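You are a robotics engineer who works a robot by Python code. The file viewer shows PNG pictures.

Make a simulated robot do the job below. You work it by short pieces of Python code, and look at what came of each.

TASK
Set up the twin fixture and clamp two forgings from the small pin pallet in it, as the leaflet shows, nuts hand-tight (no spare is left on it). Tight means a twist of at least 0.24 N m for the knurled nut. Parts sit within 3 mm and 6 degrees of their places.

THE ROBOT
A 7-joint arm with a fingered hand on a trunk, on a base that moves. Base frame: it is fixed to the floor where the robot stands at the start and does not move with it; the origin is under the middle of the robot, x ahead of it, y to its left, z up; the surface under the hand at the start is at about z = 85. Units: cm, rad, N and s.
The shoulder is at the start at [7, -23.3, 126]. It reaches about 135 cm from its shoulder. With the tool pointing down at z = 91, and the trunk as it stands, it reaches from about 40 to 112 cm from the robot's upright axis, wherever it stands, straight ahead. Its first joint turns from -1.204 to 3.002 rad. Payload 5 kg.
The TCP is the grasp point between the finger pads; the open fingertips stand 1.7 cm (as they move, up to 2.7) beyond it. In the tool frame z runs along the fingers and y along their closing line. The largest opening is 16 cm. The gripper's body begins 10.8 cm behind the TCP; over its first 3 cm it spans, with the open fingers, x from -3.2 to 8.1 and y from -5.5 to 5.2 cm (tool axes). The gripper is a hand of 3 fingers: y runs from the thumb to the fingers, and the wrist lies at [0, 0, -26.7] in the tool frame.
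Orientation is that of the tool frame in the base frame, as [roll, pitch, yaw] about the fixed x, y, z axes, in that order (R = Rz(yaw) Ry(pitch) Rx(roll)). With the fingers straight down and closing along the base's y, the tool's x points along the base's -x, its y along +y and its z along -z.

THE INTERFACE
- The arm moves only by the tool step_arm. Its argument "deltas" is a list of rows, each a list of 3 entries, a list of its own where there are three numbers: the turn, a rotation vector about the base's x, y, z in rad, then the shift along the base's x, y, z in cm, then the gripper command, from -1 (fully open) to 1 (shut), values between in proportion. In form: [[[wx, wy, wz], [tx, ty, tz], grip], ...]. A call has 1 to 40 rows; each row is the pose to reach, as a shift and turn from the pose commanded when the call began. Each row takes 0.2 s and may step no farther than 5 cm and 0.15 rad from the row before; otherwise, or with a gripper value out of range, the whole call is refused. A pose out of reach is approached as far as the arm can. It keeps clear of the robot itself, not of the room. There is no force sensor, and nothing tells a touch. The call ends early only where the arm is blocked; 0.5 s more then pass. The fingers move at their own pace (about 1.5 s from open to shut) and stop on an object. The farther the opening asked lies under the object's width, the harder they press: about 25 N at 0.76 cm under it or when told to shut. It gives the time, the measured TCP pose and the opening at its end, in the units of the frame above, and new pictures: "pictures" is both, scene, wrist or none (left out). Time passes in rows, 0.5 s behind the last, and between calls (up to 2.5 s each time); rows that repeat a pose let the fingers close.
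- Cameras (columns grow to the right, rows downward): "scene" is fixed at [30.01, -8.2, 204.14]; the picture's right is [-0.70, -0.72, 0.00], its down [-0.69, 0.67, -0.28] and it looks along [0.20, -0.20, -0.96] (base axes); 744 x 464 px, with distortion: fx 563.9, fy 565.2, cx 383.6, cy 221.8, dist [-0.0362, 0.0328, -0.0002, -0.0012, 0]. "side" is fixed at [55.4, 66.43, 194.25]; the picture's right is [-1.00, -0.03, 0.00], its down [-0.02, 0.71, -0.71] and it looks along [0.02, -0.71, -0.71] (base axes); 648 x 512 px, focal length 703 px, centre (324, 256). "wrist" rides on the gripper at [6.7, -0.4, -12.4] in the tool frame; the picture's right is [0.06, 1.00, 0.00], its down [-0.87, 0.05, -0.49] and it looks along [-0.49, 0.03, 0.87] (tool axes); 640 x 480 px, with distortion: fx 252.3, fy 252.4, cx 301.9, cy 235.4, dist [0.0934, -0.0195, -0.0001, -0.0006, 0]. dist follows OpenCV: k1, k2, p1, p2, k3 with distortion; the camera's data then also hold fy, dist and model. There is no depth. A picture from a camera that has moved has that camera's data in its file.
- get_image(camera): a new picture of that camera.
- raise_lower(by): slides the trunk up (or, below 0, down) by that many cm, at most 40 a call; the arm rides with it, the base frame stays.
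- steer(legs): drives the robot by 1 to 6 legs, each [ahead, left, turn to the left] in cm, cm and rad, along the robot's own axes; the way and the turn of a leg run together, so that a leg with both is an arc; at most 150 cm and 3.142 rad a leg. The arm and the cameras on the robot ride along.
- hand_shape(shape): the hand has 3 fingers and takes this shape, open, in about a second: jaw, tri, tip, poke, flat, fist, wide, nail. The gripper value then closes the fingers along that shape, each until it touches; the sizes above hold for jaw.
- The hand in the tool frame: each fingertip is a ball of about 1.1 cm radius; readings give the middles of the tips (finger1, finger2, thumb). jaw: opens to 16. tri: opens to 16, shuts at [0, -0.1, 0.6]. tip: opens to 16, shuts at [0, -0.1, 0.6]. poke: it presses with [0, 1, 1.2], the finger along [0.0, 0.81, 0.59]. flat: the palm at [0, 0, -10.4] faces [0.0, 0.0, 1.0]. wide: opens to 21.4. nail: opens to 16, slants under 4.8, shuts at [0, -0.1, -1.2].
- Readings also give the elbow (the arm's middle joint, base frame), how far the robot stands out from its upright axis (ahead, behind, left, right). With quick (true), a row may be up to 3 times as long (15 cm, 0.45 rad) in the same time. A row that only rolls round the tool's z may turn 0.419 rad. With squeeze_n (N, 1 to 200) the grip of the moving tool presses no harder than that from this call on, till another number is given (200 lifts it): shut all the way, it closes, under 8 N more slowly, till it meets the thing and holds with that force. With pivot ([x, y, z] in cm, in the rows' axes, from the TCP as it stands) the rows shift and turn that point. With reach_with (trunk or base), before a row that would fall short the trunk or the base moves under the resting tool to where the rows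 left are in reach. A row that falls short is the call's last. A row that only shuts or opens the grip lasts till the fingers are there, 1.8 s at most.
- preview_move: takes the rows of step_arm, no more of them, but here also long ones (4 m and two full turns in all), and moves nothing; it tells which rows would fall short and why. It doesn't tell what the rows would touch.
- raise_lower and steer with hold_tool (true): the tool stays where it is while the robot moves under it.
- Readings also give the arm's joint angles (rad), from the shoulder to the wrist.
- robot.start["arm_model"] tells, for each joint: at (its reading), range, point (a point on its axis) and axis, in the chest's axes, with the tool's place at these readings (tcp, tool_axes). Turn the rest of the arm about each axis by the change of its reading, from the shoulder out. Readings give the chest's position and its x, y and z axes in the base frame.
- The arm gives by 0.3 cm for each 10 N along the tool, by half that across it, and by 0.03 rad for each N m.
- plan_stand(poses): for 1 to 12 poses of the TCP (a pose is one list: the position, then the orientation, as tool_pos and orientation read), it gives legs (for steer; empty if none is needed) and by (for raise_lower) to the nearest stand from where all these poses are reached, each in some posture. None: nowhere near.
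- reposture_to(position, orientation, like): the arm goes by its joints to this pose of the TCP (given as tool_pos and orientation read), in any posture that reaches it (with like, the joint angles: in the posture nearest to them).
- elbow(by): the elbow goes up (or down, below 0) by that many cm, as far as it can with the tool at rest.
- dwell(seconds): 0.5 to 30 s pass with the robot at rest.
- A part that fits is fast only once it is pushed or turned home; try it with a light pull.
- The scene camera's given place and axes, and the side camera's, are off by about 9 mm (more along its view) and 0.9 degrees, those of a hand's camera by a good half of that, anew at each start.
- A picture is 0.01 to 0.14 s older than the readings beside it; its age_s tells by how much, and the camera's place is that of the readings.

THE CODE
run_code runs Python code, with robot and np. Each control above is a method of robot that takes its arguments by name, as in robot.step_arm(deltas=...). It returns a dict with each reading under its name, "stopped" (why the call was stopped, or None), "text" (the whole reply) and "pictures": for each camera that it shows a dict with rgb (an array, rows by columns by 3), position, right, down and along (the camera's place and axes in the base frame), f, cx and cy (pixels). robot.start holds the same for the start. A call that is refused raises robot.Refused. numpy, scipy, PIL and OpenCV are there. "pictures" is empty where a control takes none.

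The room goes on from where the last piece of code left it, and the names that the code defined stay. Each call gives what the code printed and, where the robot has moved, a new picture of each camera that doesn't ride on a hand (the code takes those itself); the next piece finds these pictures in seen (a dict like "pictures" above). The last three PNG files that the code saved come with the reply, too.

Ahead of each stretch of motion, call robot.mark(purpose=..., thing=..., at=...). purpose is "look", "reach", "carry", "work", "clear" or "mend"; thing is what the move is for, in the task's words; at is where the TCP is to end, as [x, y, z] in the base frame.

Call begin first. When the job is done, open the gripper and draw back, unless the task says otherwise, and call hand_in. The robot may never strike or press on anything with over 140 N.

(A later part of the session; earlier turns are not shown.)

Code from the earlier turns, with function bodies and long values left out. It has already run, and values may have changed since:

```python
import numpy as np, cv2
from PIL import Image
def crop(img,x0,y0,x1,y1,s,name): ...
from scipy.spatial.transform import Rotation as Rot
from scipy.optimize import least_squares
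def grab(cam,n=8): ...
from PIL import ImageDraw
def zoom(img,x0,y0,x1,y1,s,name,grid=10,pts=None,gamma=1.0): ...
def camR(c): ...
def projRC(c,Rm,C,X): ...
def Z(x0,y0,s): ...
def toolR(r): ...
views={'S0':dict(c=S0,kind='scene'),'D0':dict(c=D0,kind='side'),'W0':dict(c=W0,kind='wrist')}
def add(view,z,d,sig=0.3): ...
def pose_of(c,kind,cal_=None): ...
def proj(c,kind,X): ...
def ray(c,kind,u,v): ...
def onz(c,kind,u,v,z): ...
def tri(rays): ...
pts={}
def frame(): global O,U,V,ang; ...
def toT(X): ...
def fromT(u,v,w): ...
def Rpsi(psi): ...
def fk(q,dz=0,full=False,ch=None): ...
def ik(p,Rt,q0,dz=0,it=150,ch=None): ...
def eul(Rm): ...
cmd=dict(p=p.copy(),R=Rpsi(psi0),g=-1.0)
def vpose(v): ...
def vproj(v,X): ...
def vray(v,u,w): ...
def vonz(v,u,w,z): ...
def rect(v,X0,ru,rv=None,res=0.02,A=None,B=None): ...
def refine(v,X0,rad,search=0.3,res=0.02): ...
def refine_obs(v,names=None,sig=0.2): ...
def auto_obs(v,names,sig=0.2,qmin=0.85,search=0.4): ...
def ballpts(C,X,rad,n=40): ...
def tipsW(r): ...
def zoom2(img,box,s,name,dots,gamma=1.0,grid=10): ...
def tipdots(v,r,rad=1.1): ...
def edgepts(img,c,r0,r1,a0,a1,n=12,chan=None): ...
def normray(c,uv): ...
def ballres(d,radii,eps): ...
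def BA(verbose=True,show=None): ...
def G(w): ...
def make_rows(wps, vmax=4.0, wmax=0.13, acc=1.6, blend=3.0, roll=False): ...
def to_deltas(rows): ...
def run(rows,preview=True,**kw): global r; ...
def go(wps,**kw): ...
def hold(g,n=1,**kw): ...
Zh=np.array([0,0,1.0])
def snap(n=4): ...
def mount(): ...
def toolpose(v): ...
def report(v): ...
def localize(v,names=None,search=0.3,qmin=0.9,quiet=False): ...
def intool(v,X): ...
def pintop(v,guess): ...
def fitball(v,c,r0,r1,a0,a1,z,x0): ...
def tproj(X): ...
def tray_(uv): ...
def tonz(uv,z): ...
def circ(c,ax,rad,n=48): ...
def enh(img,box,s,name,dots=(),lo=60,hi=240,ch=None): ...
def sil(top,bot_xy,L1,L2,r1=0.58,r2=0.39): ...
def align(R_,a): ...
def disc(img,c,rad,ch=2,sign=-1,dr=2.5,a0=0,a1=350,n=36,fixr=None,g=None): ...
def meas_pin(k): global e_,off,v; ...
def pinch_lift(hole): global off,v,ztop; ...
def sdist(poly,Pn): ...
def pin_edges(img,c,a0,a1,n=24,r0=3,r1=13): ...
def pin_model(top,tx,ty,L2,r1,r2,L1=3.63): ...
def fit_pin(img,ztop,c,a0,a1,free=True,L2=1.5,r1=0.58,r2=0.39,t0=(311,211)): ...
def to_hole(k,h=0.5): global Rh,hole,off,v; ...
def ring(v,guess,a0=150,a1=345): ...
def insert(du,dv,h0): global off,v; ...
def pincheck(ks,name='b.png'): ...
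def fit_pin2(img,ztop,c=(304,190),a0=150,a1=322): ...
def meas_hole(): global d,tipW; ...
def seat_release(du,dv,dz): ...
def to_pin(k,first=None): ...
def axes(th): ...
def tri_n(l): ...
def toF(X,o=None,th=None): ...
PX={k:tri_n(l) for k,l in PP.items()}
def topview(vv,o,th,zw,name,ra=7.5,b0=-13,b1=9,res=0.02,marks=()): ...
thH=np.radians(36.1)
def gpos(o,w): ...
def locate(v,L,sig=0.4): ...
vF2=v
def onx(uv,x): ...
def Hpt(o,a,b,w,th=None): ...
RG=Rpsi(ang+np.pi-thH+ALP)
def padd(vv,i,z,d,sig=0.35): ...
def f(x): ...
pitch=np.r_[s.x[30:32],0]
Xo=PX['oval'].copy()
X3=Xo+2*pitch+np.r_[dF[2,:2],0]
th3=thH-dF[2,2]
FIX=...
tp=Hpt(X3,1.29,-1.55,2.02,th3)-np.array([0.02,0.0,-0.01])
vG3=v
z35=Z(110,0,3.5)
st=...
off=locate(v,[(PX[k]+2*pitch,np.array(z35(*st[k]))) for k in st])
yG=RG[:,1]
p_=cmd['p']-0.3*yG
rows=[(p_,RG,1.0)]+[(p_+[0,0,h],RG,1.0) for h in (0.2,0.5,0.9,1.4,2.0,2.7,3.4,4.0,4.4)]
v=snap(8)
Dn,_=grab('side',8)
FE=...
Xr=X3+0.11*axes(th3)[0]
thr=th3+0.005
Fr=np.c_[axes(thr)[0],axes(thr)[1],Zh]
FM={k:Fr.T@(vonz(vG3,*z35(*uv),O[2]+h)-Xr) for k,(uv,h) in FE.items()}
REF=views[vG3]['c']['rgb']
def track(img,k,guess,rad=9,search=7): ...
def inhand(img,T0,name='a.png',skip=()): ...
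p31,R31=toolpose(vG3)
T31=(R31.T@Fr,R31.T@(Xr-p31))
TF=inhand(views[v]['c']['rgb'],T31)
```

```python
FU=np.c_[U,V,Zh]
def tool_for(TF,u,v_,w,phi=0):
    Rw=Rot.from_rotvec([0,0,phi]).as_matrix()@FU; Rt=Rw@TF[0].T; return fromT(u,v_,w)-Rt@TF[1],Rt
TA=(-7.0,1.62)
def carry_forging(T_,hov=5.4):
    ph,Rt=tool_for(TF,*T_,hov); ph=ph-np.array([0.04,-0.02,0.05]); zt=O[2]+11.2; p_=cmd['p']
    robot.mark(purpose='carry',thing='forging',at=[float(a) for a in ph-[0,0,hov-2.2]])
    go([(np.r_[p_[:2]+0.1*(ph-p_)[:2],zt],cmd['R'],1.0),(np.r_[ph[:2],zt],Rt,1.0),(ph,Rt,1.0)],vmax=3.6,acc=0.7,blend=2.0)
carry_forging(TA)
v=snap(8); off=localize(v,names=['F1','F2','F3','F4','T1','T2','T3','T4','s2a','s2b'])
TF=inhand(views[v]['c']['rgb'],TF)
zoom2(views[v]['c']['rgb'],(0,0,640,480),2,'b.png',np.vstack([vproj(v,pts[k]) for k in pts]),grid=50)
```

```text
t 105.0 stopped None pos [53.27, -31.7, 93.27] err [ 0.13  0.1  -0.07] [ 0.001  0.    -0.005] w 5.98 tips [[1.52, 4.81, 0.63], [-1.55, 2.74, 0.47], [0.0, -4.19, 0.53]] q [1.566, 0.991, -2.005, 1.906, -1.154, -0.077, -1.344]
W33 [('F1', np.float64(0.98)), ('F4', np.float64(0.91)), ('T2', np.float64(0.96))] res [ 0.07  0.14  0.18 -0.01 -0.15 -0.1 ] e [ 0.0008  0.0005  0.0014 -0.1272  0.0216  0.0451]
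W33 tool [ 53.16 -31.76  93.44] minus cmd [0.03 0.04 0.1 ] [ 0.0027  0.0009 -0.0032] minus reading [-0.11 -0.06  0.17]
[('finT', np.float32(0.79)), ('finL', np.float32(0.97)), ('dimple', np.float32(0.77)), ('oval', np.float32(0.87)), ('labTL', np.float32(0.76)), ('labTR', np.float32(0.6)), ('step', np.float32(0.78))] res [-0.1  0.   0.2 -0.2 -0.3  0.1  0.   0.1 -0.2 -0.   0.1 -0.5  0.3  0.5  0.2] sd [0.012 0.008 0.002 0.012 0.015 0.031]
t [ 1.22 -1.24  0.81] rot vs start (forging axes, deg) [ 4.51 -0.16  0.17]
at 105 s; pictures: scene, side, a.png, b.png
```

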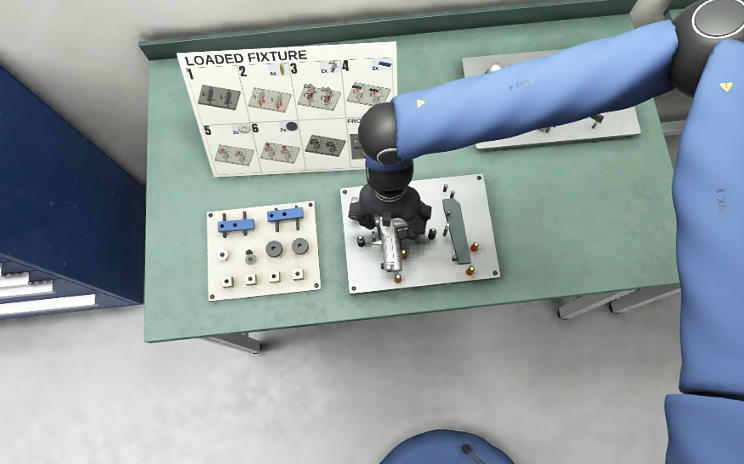

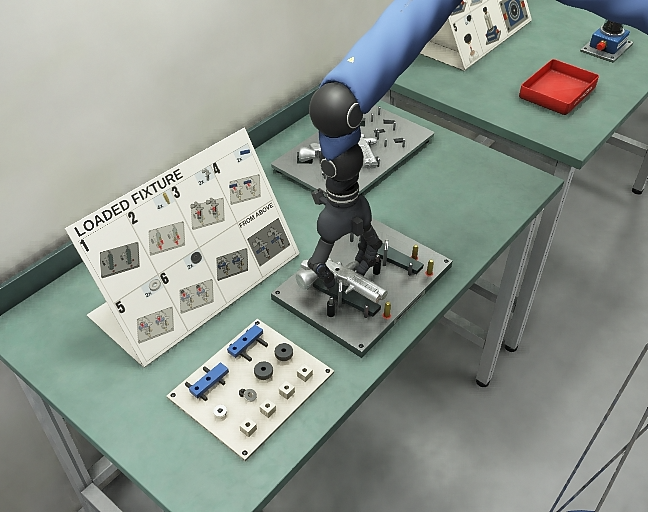

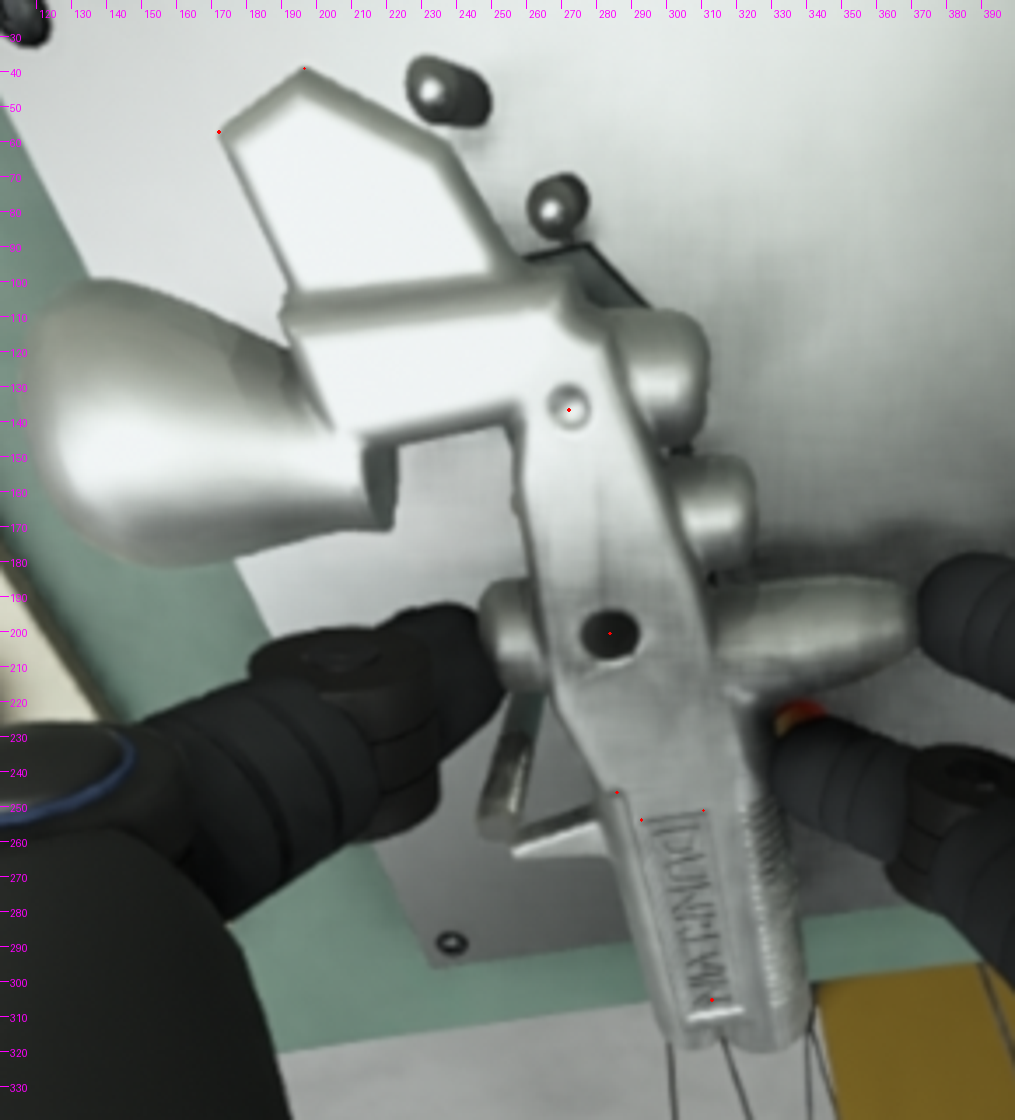

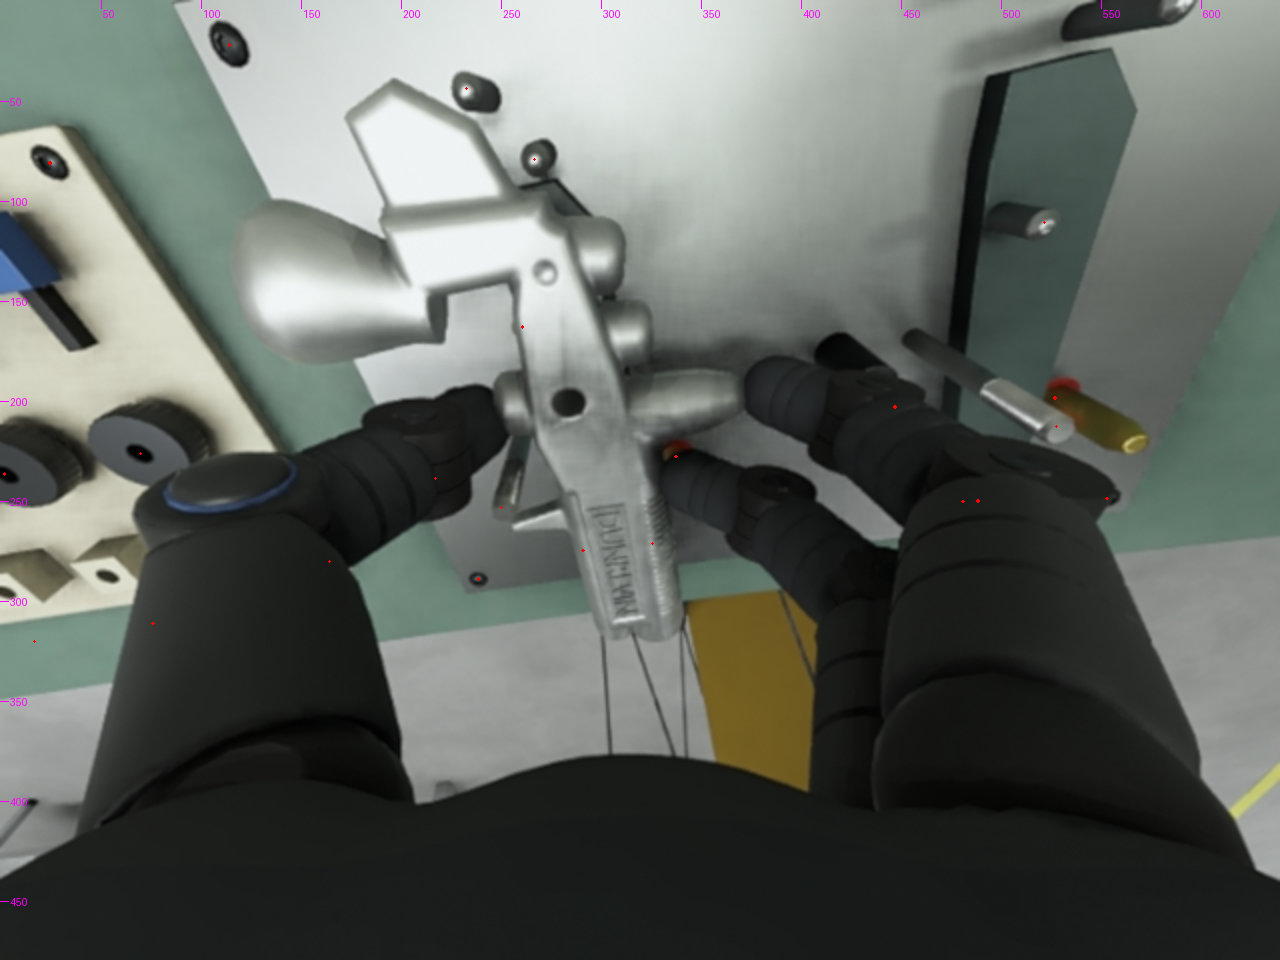

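```python
def plan(vv,u,v_,w,ru,rv,res=0.008,marks=(),gamma=1.0):
    a=rect(vv,fromT(u,v_,w),ru,rv,res=res); a=(255*(a/255.)**gamma).astype(np.uint8); im=Image.fromarray(a); d_=ImageDraw.Draw(im); px=lambda a,b:((a-u+ru)/res,(v_+rv-b)/res)
    for a in np.arange(np.ceil(u-ru),u+ru,0.5): d_.line([px(a,v_-rv),px(a,v_-rv+0.1)],fill=(255,0,255)); d_.text(px(a+0.02,v_-rv+0.2),'%.1f'%a,fill=(255,0,255))
    for b in np.arange(np.ceil(v_-rv),v_+rv,0.5): d_.line([px(u-ru,b),px(u-ru+0.1,b)],fill=(255,0,255)); d_.text(px(u-ru+0.12,b+0.05),'%.1f'%b,fill=(255,0,255))
    for (a,b,rr,col) in marks: d_.ellipse([*px(a-rr,b+rr),*px(a+rr,b-rr)],outline=col)
    return np.array(im)
gm=[(*toT(pts[k])[:2],0.3,(255,0,0)) for k in pts if k[0]=='g' and k[1] in 'AB']
Image.fromarray(np.hstack([plan(v,-7.6,8,0,1.8,2,marks=gm,gamma=0.7),plan(v,-7.6,8,2.75,1.8,2,marks=gm,gamma=0.7),plan(v,7,2.8,1.1,1.3,2,marks=gm,gamma=0.7)])).save('a.png')
for k in ('gA1','gA2','gA3','gA4','gB1','gB2','gB3','gB4','studA','studB','heelA','heelB'): print(k,toT(pts[k]).round(2),end=' ')
# forging outline on its parting plane (reference picture), head part
def fplan(vv,Xr_,th,a0,b0,ra,rb,res=0.008,marks=()):
    A_,B_=axes(th); im=Image.fromarray(rect(vv,Xr_+a0*A_+b0*B_,ra,rb,res=res,A=A_,B=B_)); d_=ImageDraw.Draw(im); px=lambda a,b:((a-a0+ra)/res,(b0+rb-b)/res)
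    for a in np.arange(np.ceil(a0-ra),a0+ra,0.5): d_.line([px(a,b0-rb),px(a,b0-rb+0.1)],fill=(255,0,255)); d_.text(px(a+0.02,b0-rb+0.2),'%.1f'%a,fill=(255,0,255))
    for b in np.arange(np.ceil(b0-rb),b0+rb,0.5): d_.line([px(a0-ra,b),px(a0-ra+0.1,b)],fill=(255,0,255)); d_.text(px(a0-ra+0.12,b+0.05),'%.1f'%b,fill=(255,0,255))
    for (a,b,rr,col) in marks: d_.ellipse([*px(a-rr,b+rr),*px(a+rr,b-rr)],outline=col)
    return np.array(im)
X3p=np.r_[X3[:2],O[2]+1.4]; X1p=np.r_[Xo[:2],O[2]+1.4]
Image.fromarray(np.hstack([fplan(vG3,Xr,thr,-0.8,4,2.5,4,marks=FIX),fplan(vF2,X1p,thH,-0.8,4,2.5,4,marks=FIX)])).save('b.png')
Image.fromarray(np.hstack([fplan(vF2,X1p,thH,0.8,-8.7,3.2,3.7,marks=FIX),fplan('W0',X3p,th3,0.8,-8.7,3.2,3.7,marks=FIX)])).save('c.png')
```

```text
gA1 [-8.23  8.75  3.02] gA2 [-6.93  7.08  3.09] gA3 [-8.47  2.82  3.08] gA4 [-8.48 -6.99  3.17] gB1 [6.96 8.78 2.98] gB2 [8.29 7.15 3.02] gB3 [6.8  2.83 3.03] gB4 [ 6.65 -7.    3.2 ] studA [-9.72 -1.22  7.16] studB [ 5.54 -1.22  7.18] heelA [-12.47  -1.28   4.8 ] heelB [ 2.71 -1.26  4.86]
at 105 s; pictures: a.png, b.png, c.png
```

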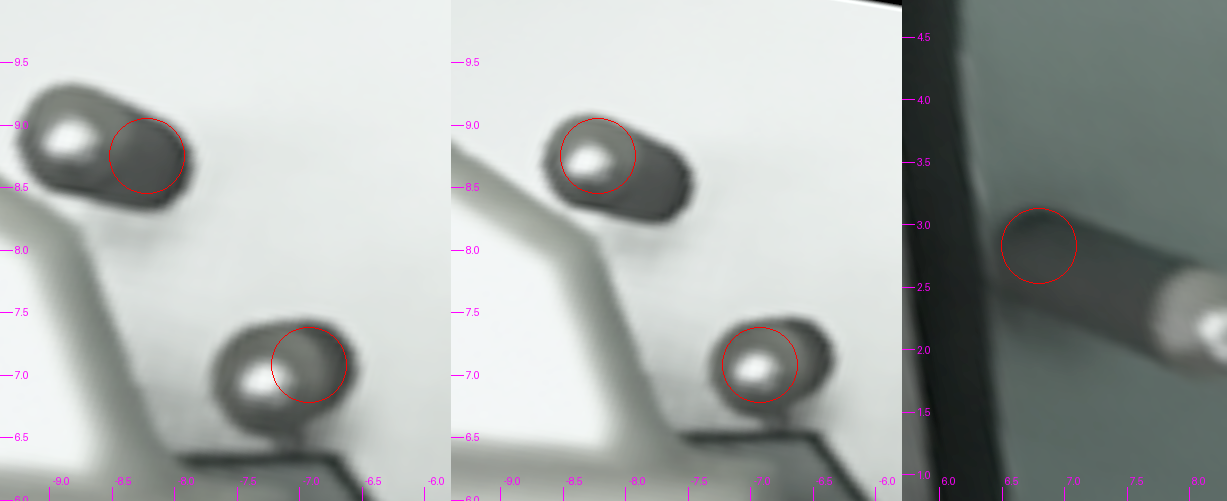

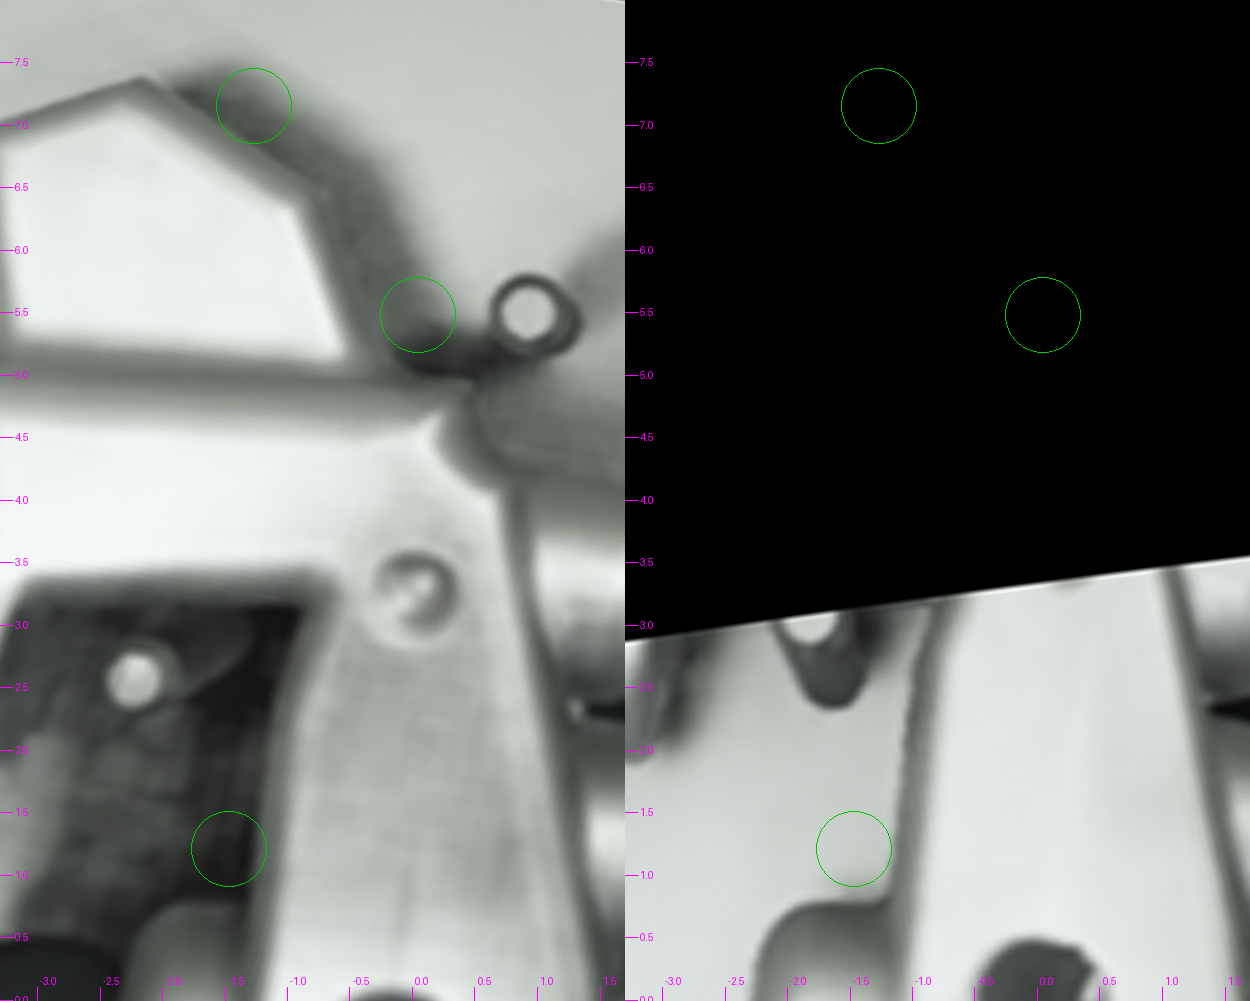

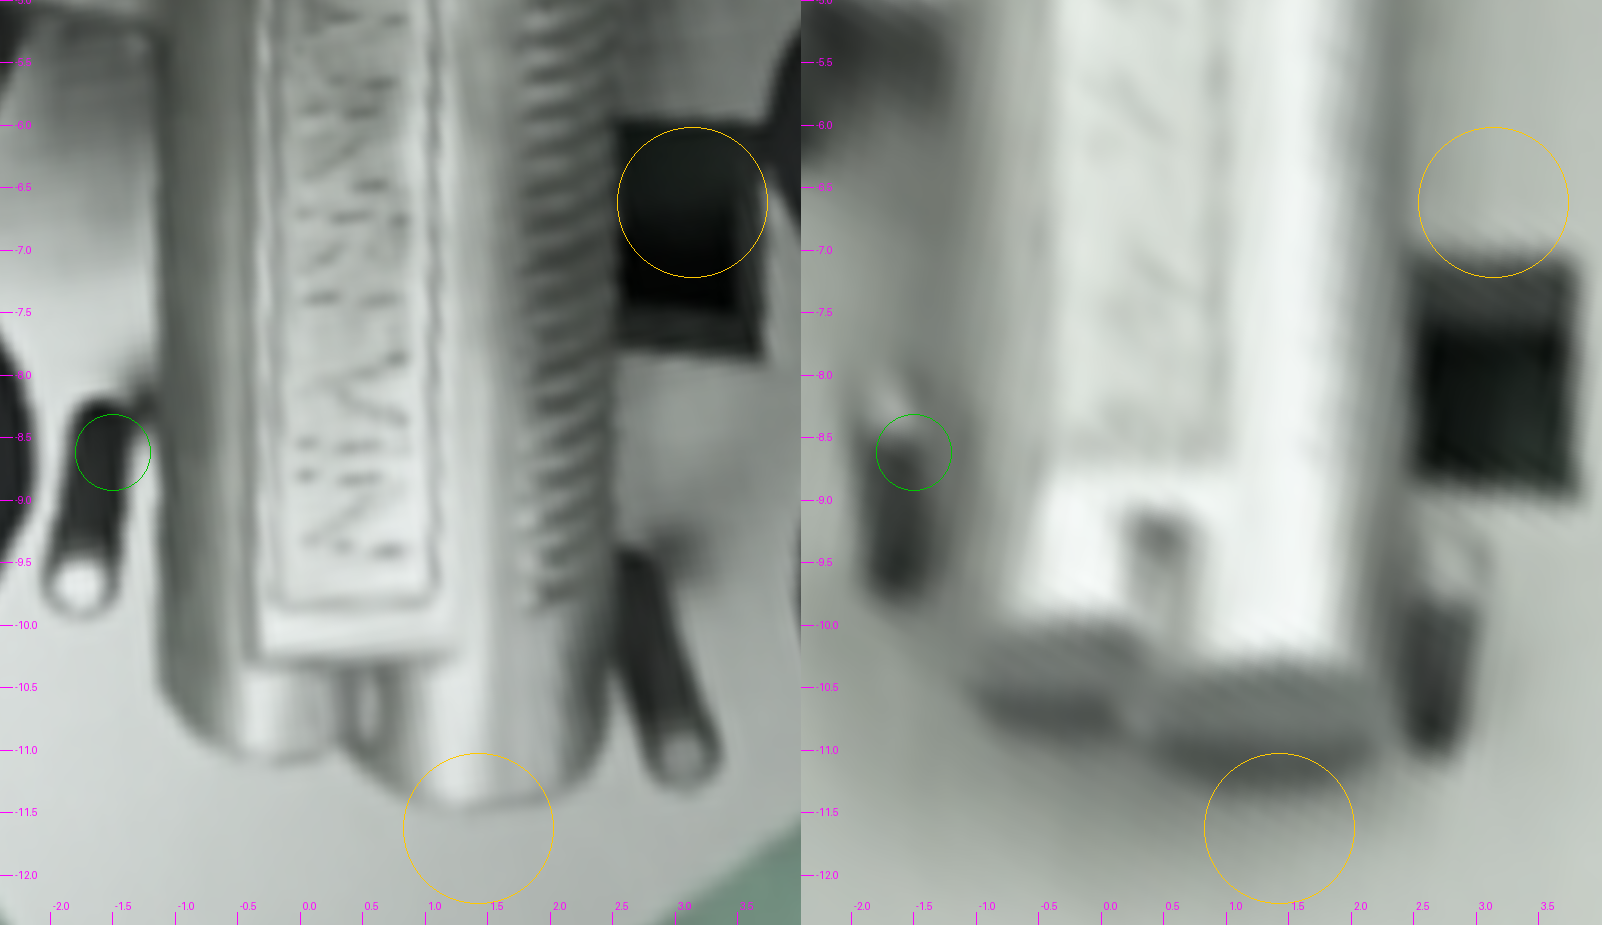

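```python
def forgpose(v,TF):
    p_,R_=toolpose(v); o=p_+R_@TF[1]; Rw=R_@TF[0]
    rv=np.degrees(FU.T@Rot.from_matrix(Rw@FU.T).as_rotvec()); print('forging at',toT(o).round(2),'rot deg (pitch,roll,yaw)',rv.round(2)); return o,Rw
forgpose(v,TF)
TA=(-7.0,1.55)
def lower_forging(T_,w,offp,er,vmax=0.6):
    pt,Rt=tool_for(TF,*T_,w); Rc=Rot.from_rotvec(-np.array(er)).as_matrix()@Rt; pt=pt-offp
    h=cmd['p'][2]-pt[2]
    go([(pt+[0,0,h*0.75],Rc,1.0),(pt,Rc,1.0)],vmax=vmax,acc=0.3,blend=0.2)
lower_forging(TA,3.0,np.array([0.05,0.01,0.07]),[0.0025,0.001,-0.002])
v=snap(8); off=localize(v,names=['F1','F2','F3','F4','T1','T2','T3','T4','s2a','s2b'])
TF2=inhand(views[v]['c']['rgb'],TF); forgpose(v,TF2)
Dn,_=grab('side',8); views['Dx']=dict(c=Dn,kind='side'); zoom(Dn['rgb'],290,235,410,330,10,'b.png')
```

```text
forging at [-7.07  1.56  5.39] rot deg (pitch,roll,yaw) [ 0.46  0.29 -0.32]
t 106.6 stopped None pos [53.05, -31.85, 91.04] err [-0.02 -0.03  0.05] [-0.003 -0.002  0.   ] w 5.95 tips [[1.52, 4.81, 0.63], [-1.55, 2.74, 0.47], [0.0, -4.16, 0.51]] q [1.532, 0.979, -2.011, 1.878, -1.129, -0.087, -1.368]
W34 [] res [] e [0. 0. 0. 0. 0. 0.]
W34 tool [ 53.13 -31.78  91.16] minus cmd [0.06 0.04 0.17] [-0.0016 -0.0011  0.0008] minus reading [0.08 0.07 0.12]
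[('finT', np.float32(0.77)), ('finL', np.float32(0.96)), ('dimple', np.float32(0.75)), ('oval', np.float32(0.81)), ('labTL', np.float32(0.72)), ('labTR', np.float32(0.64)), ('step', np.float32(0.62))] res [-0.1  0.   0.2 -0.2 -0.5  0.2  0.1 -0.  -0.4 -0.   0.1 -0.5  0.6  1.   0.3] sd [0.014 0.009 0.002 0.013 0.017 0.031]
t [ 1.22 -1.24  0.79] rot vs start (forging axes, deg) [ 6.8  -0.15  0.25]
forging at [-7.03  1.53  3.13] rot deg (pitch,roll,yaw) [ 2.53 -0.1   0.24]
at 107 s; pictures: scene, side, a.png, b.png
```

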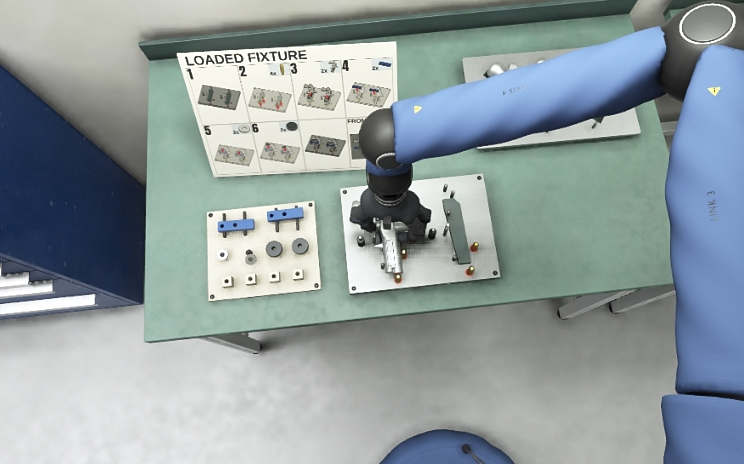

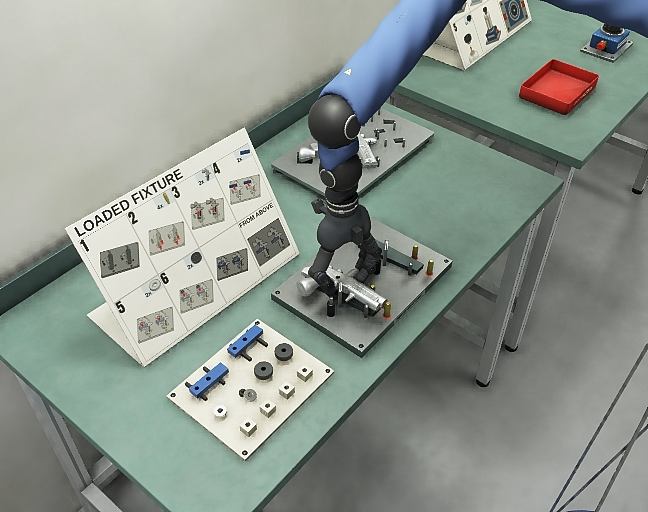

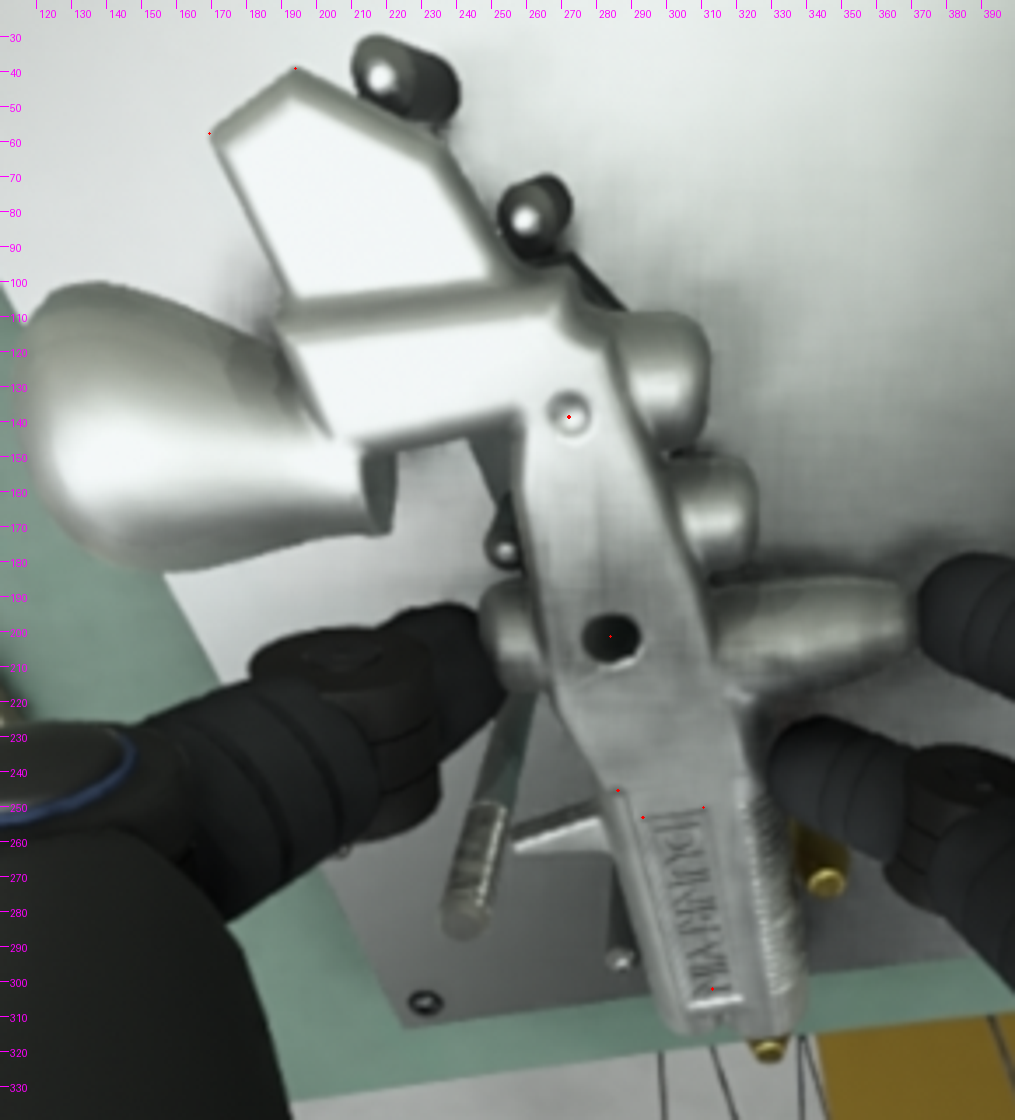

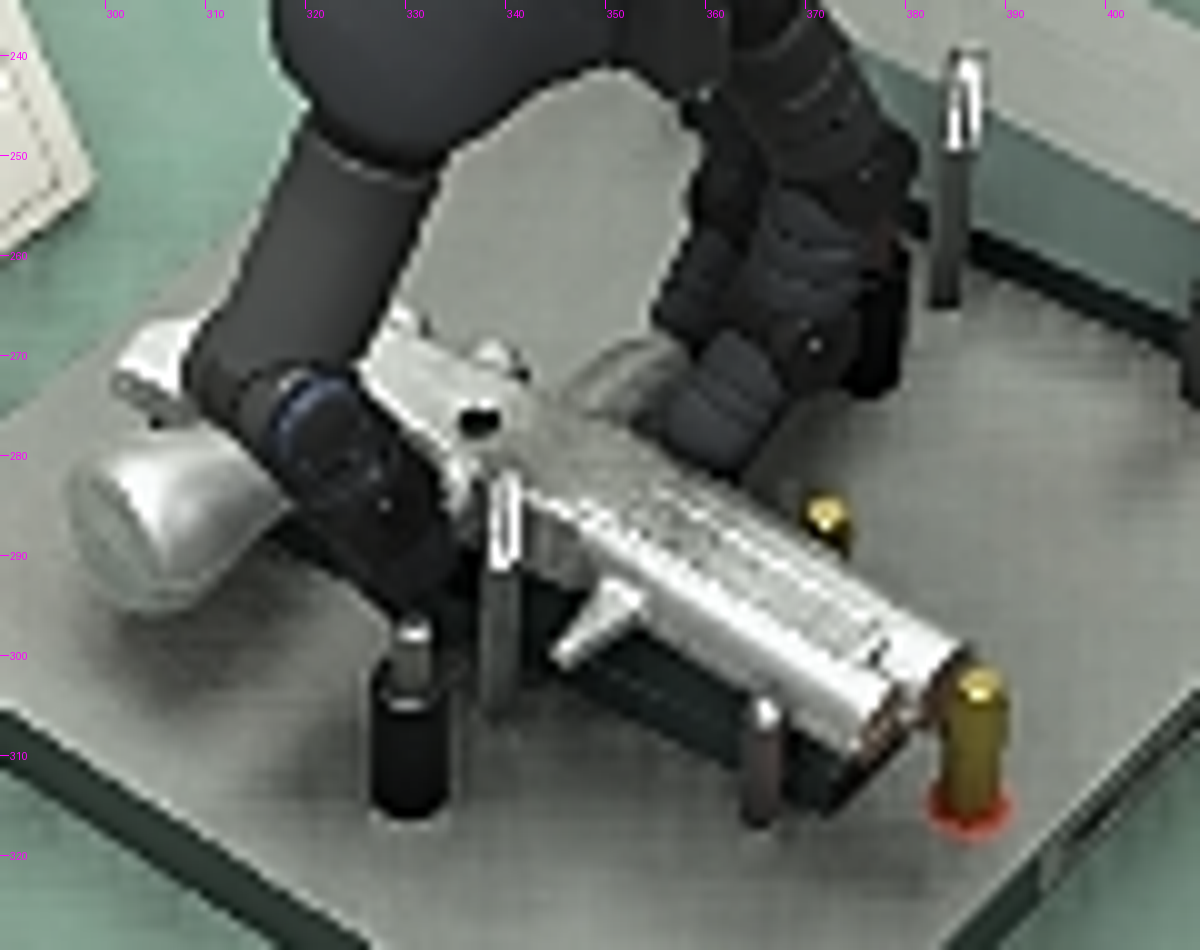

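```python
for k,uv in (('gA1',(-8.23,8.71)),('gA2',(-6.94,7.05)),('gA3',(-8.46,2.8))): pts[k]=fromT(*uv,3.08)
zi=Z(110,20,3.5)
X,q=refine(v,pts['F4'],0.68,0.3); print(q)
L=[(pts['F4'],vproj(v,X)[0]),(pts['HA1']+[0,0,3.66],np.array(zi(827,881))),(pts['studA'],np.array(zi(464,922)))]
img=views[v]['c']['rgb']
for k in ('F1','T2'):
    print(k,vproj(v,pts[k]))
    if (vproj(v,pts[k])[0]>10).all(): X,q=refine(v,pts[k],0.68,0.3); print(q); L.append((pts[k],vproj(v,X)[0]))
off=locate(v,L[:2]+L[3:]); o,Rw=forgpose(v,TF2)
gm=[(*toT(pts[k])[:2],0.38,(255,0,0)) for k in ('gA1','gA2','gA3','gA4')]+[(*toT(pts[k])[:2],0.6,(255,0,0)) for k in ('HA1','HA2')]
fz=toT(o+Rw@np.array([-1.4,6.9,0]))[2]; print(fz)
Image.fromarray(np.hstack([plan(v,-8,5.6,fz,2.3,4,marks=gm,gamma=0.7),plan(v,-8,5.6,2.7,2.3,4,marks=gm,gamma=0.7)])).save('a.png')
Image.fromarray(plan(v,-6.2,-7.3,2.75,3.3,3.6,marks=gm,gamma=0.7)).save('b.png')
```

```text
0.8802418370254358
F1 [[84.10116525 12.84433834]]
0.4641395187910723
T2 [[-15.80091694  79.90060076]]
res [ 0.2 -0.2 -0.1  0.5  0.1 -0.1] [-0.    -0.001 -0.003 -0.053 -0.04   0.035]
W34 tool [ 53.06 -31.84  91.19] minus cmd [-0.01 -0.02  0.21] [-0.0039  0.0008 -0.0012] minus reading [0.01 0.01 0.15]
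forging at [-6.93  1.52  3.16] rot deg (pitch,roll,yaw) [ 2.52 -0.27  0.13]
3.455539258925981
at 107 s; pictures: a.png, b.png
```

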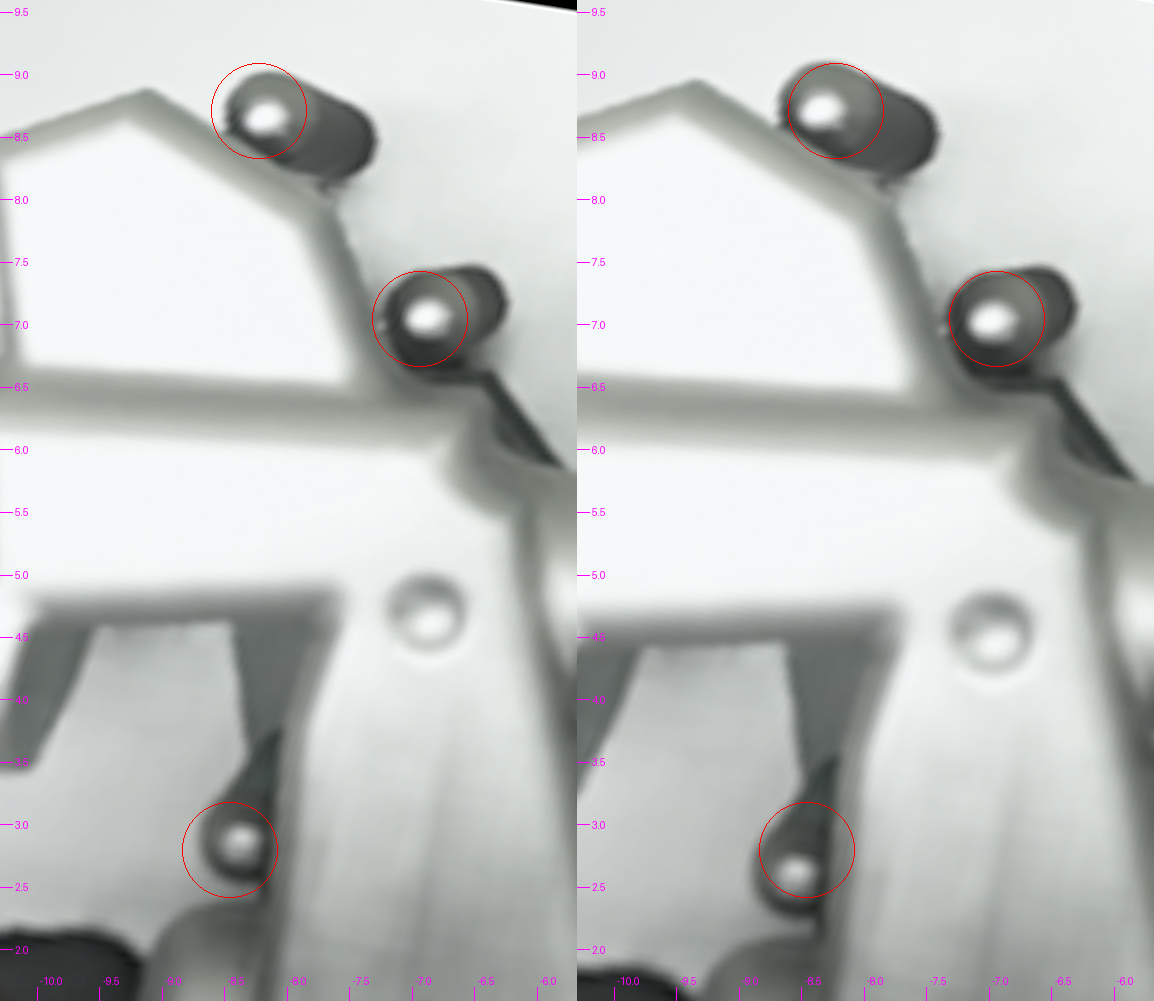

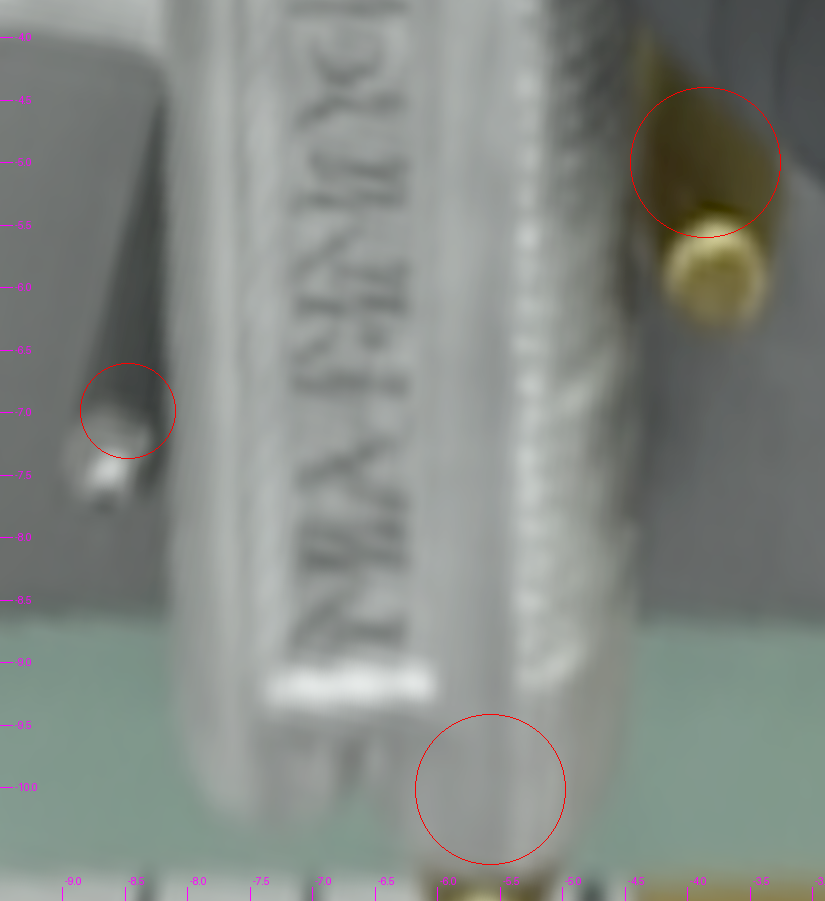

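```python
import inspect
v=snap(6); img=views[v]['c']['rgb']
Image.fromarray(img).resize((1280,960),Image.BICUBIC).save('a.png')
D,_=grab('side',8); 
views['Dx']=dict(c=D,kind='side')
uv=vproj('Dx',fromT(-4,0,3))[0]; print(uv)
zoom(D['rgb'],int(uv[0])-70,int(uv[1])-70,int(uv[0])+70,int(uv[1])+50,8,'b.png')
S,_=grab('scene',8); views['Sx']=dict(c=S,kind='scene')
uv=vproj('Sx',fromT(-4,0,3))[0]; print(uv)
zoom(S['rgb'],int(uv[0])-70,int(uv[1])-70,int(uv[0])+70,int(uv[1])+50,8,'c.png')
print(localize(v))
forgpose(v,TF2)
print(FM, FU)
```

```text
[352.07785713 276.71192059]
[399.71622824 229.18482422]
W35 [] res [] e [0. 0. 0. 0. 0. 0.]
W35 tool [ 53.13 -31.78  91.16] minus cmd [0.06 0.04 0.17] [-0.0016 -0.0011  0.0008] minus reading [0.08 0.07 0.12]
[0.05518787 0.04300628 0.17385305]
forging at [-7.03  1.53  3.13] rot deg (pitch,roll,yaw) [ 2.53 -0.1   0.24]
{'finT': array([-2.16562009,  7.37328894,  0.02      ]), 'finL': array([-3.44514571,  6.95725043,  0.02      ]), 'dimple': array([0.16401459, 3.40800972, 1.1       ]), 'oval': array([-0.00500289,  0.00711428,  1.07      ]), 'labTL': array([-0.22182086, -3.81993467,  1.1       ]), 'labTR': array([ 0.93154153, -3.81348727,  1.08      ]), 'labB': array([ 0.34442706, -8.90416405,  1.12      ]), 'step': array([-0.57827245, -3.25829712,  0.9       ])} [[-0.62284485  0.78234538  0.        ]
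 [-0.78234538 -0.62284485  0.        ]
 [ 0.          0.          1.        ]]
at 107 s; pictures: a.png, b.png, c.png
```

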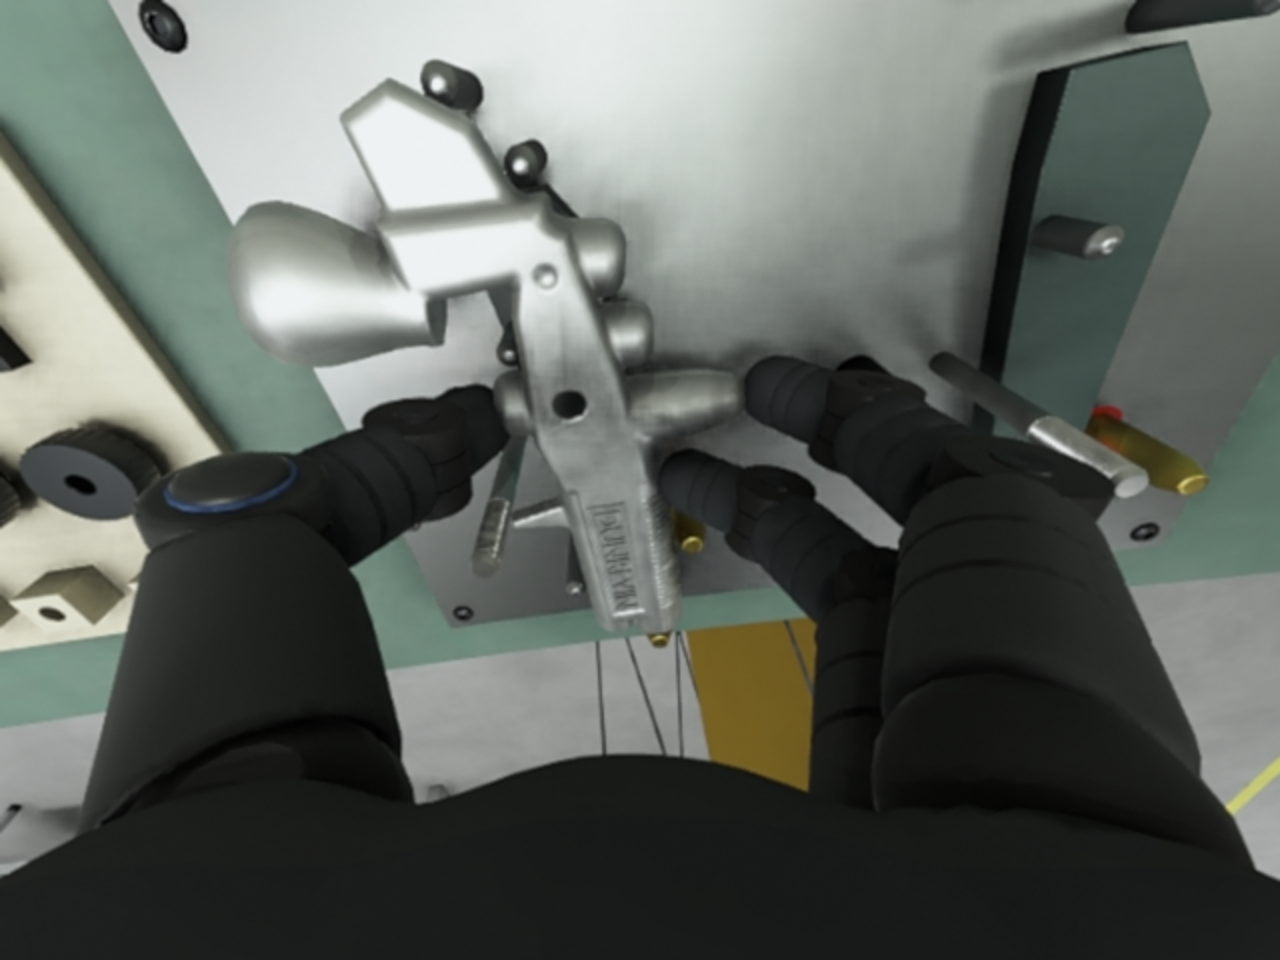

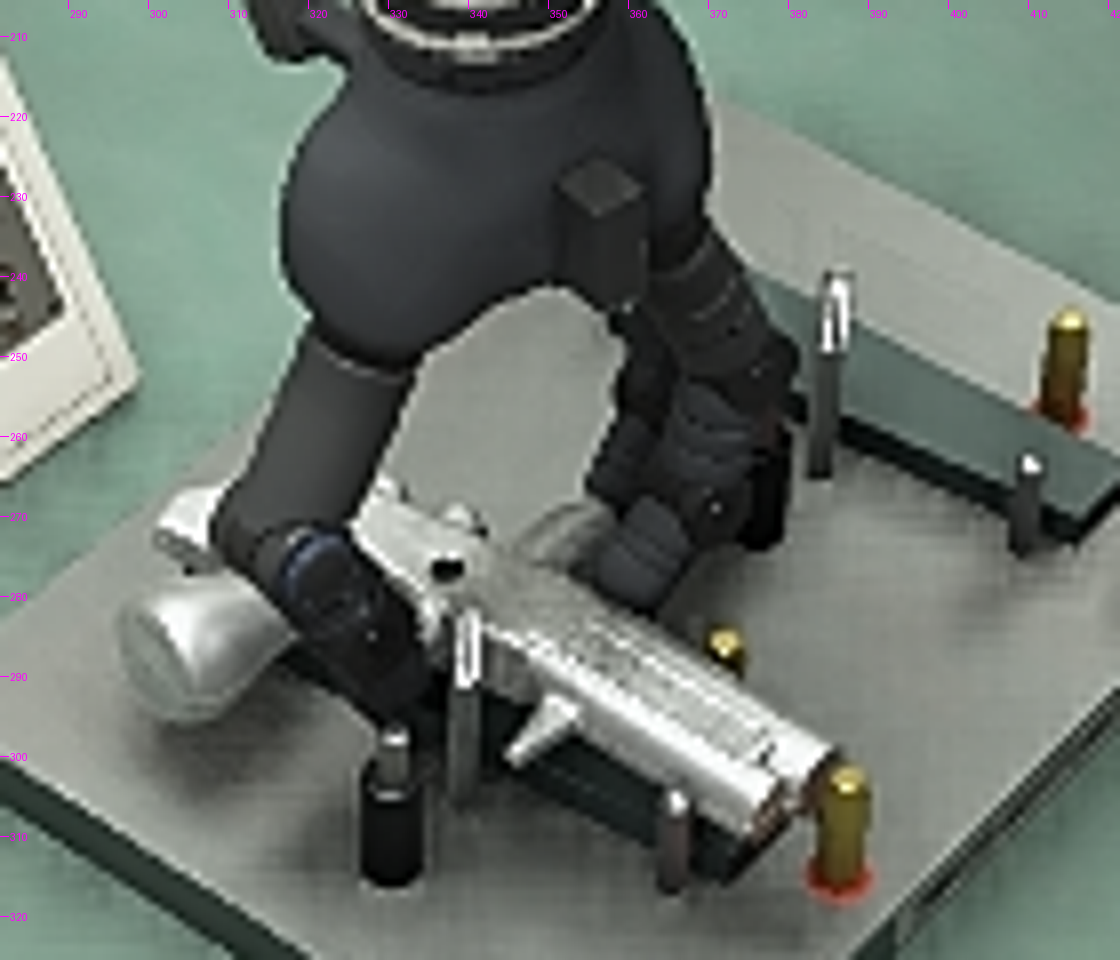

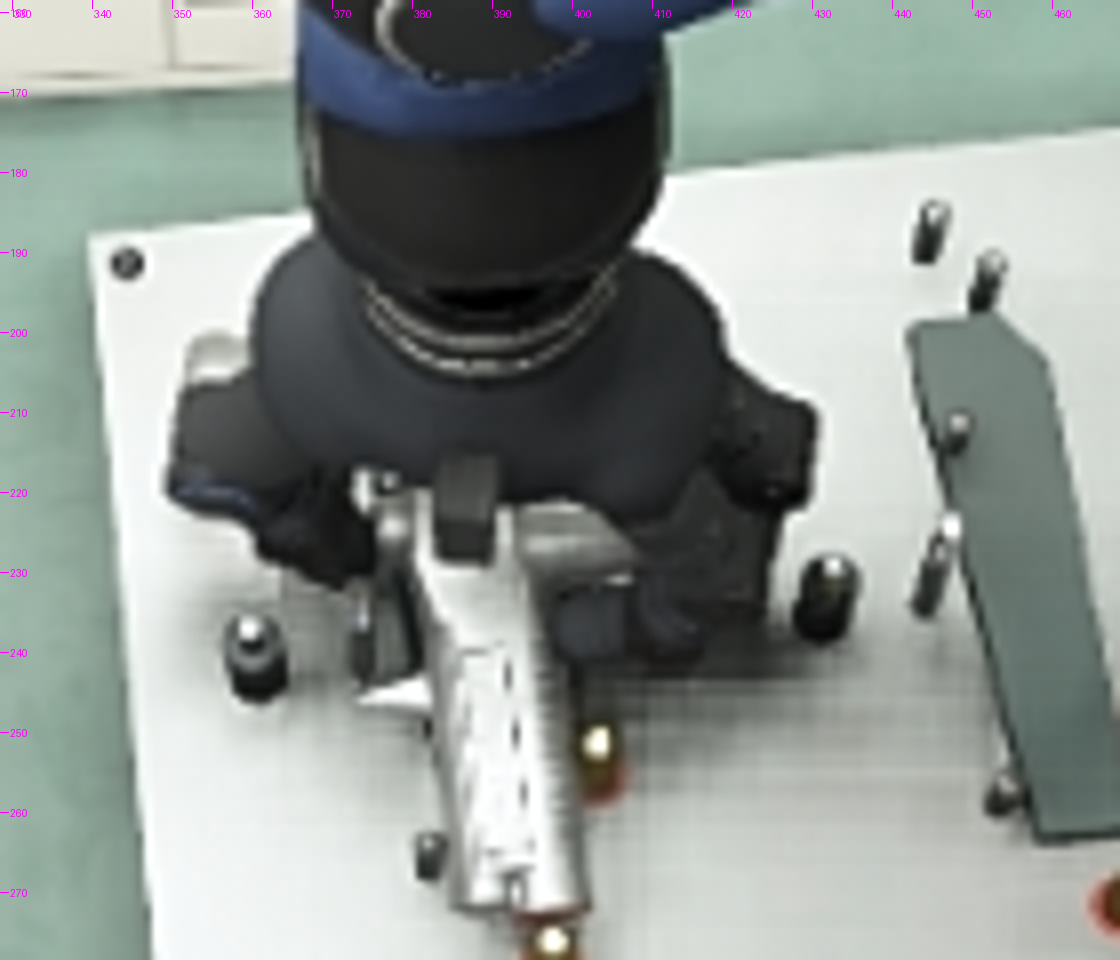

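```python
print([ (k,views[k].get('e')) for k in list(views)[-6:]])
print(list(pts))
zoom(img,160,20,350,200,6,'a.png',gamma=0.8)
zoom(img,220,200,380,340,7,'b.png',gamma=0.7)
```

```text
[('W31', array([ 0.00387157, -0.00098809, -0.0006559 , -0.04231492, -0.02488895,  0.10492735])), ('W32', None), ('W33', array([ 0.00084492,  0.00048567,  0.00144193, -0.12721582,  0.0216336 ,  0.04505955])), ('W34', array([-0.00035491, -0.001292  , -0.00328768, -0.05313527, -0.04045138,  0.03534206])), ('W35', array([0., 0., 0., 0., 0., 0.])), ('Sx', None)]
['F1', 'F2', 'F3', 'F4', 'HA1', 'HA2', 'HB1', 'HB2', 'T1', 'T2', 'T3', 'T4', 'gA1', 'gA2', 'gA3', 'gA4', 'gB1', 'gB2', 'gB3', 'gB4', 'heelA', 'heelB', 'n1', 'n2', 'p1', 'p2', 'p3', 'p4', 's1a', 's1b', 's2a', 's2b', 'studB', 'w1', 'w2', 'studA', 'o1', 'o2', 'o3', 't1', 't2', 't3']
at 107 s; pictures: a.png, b.png
```

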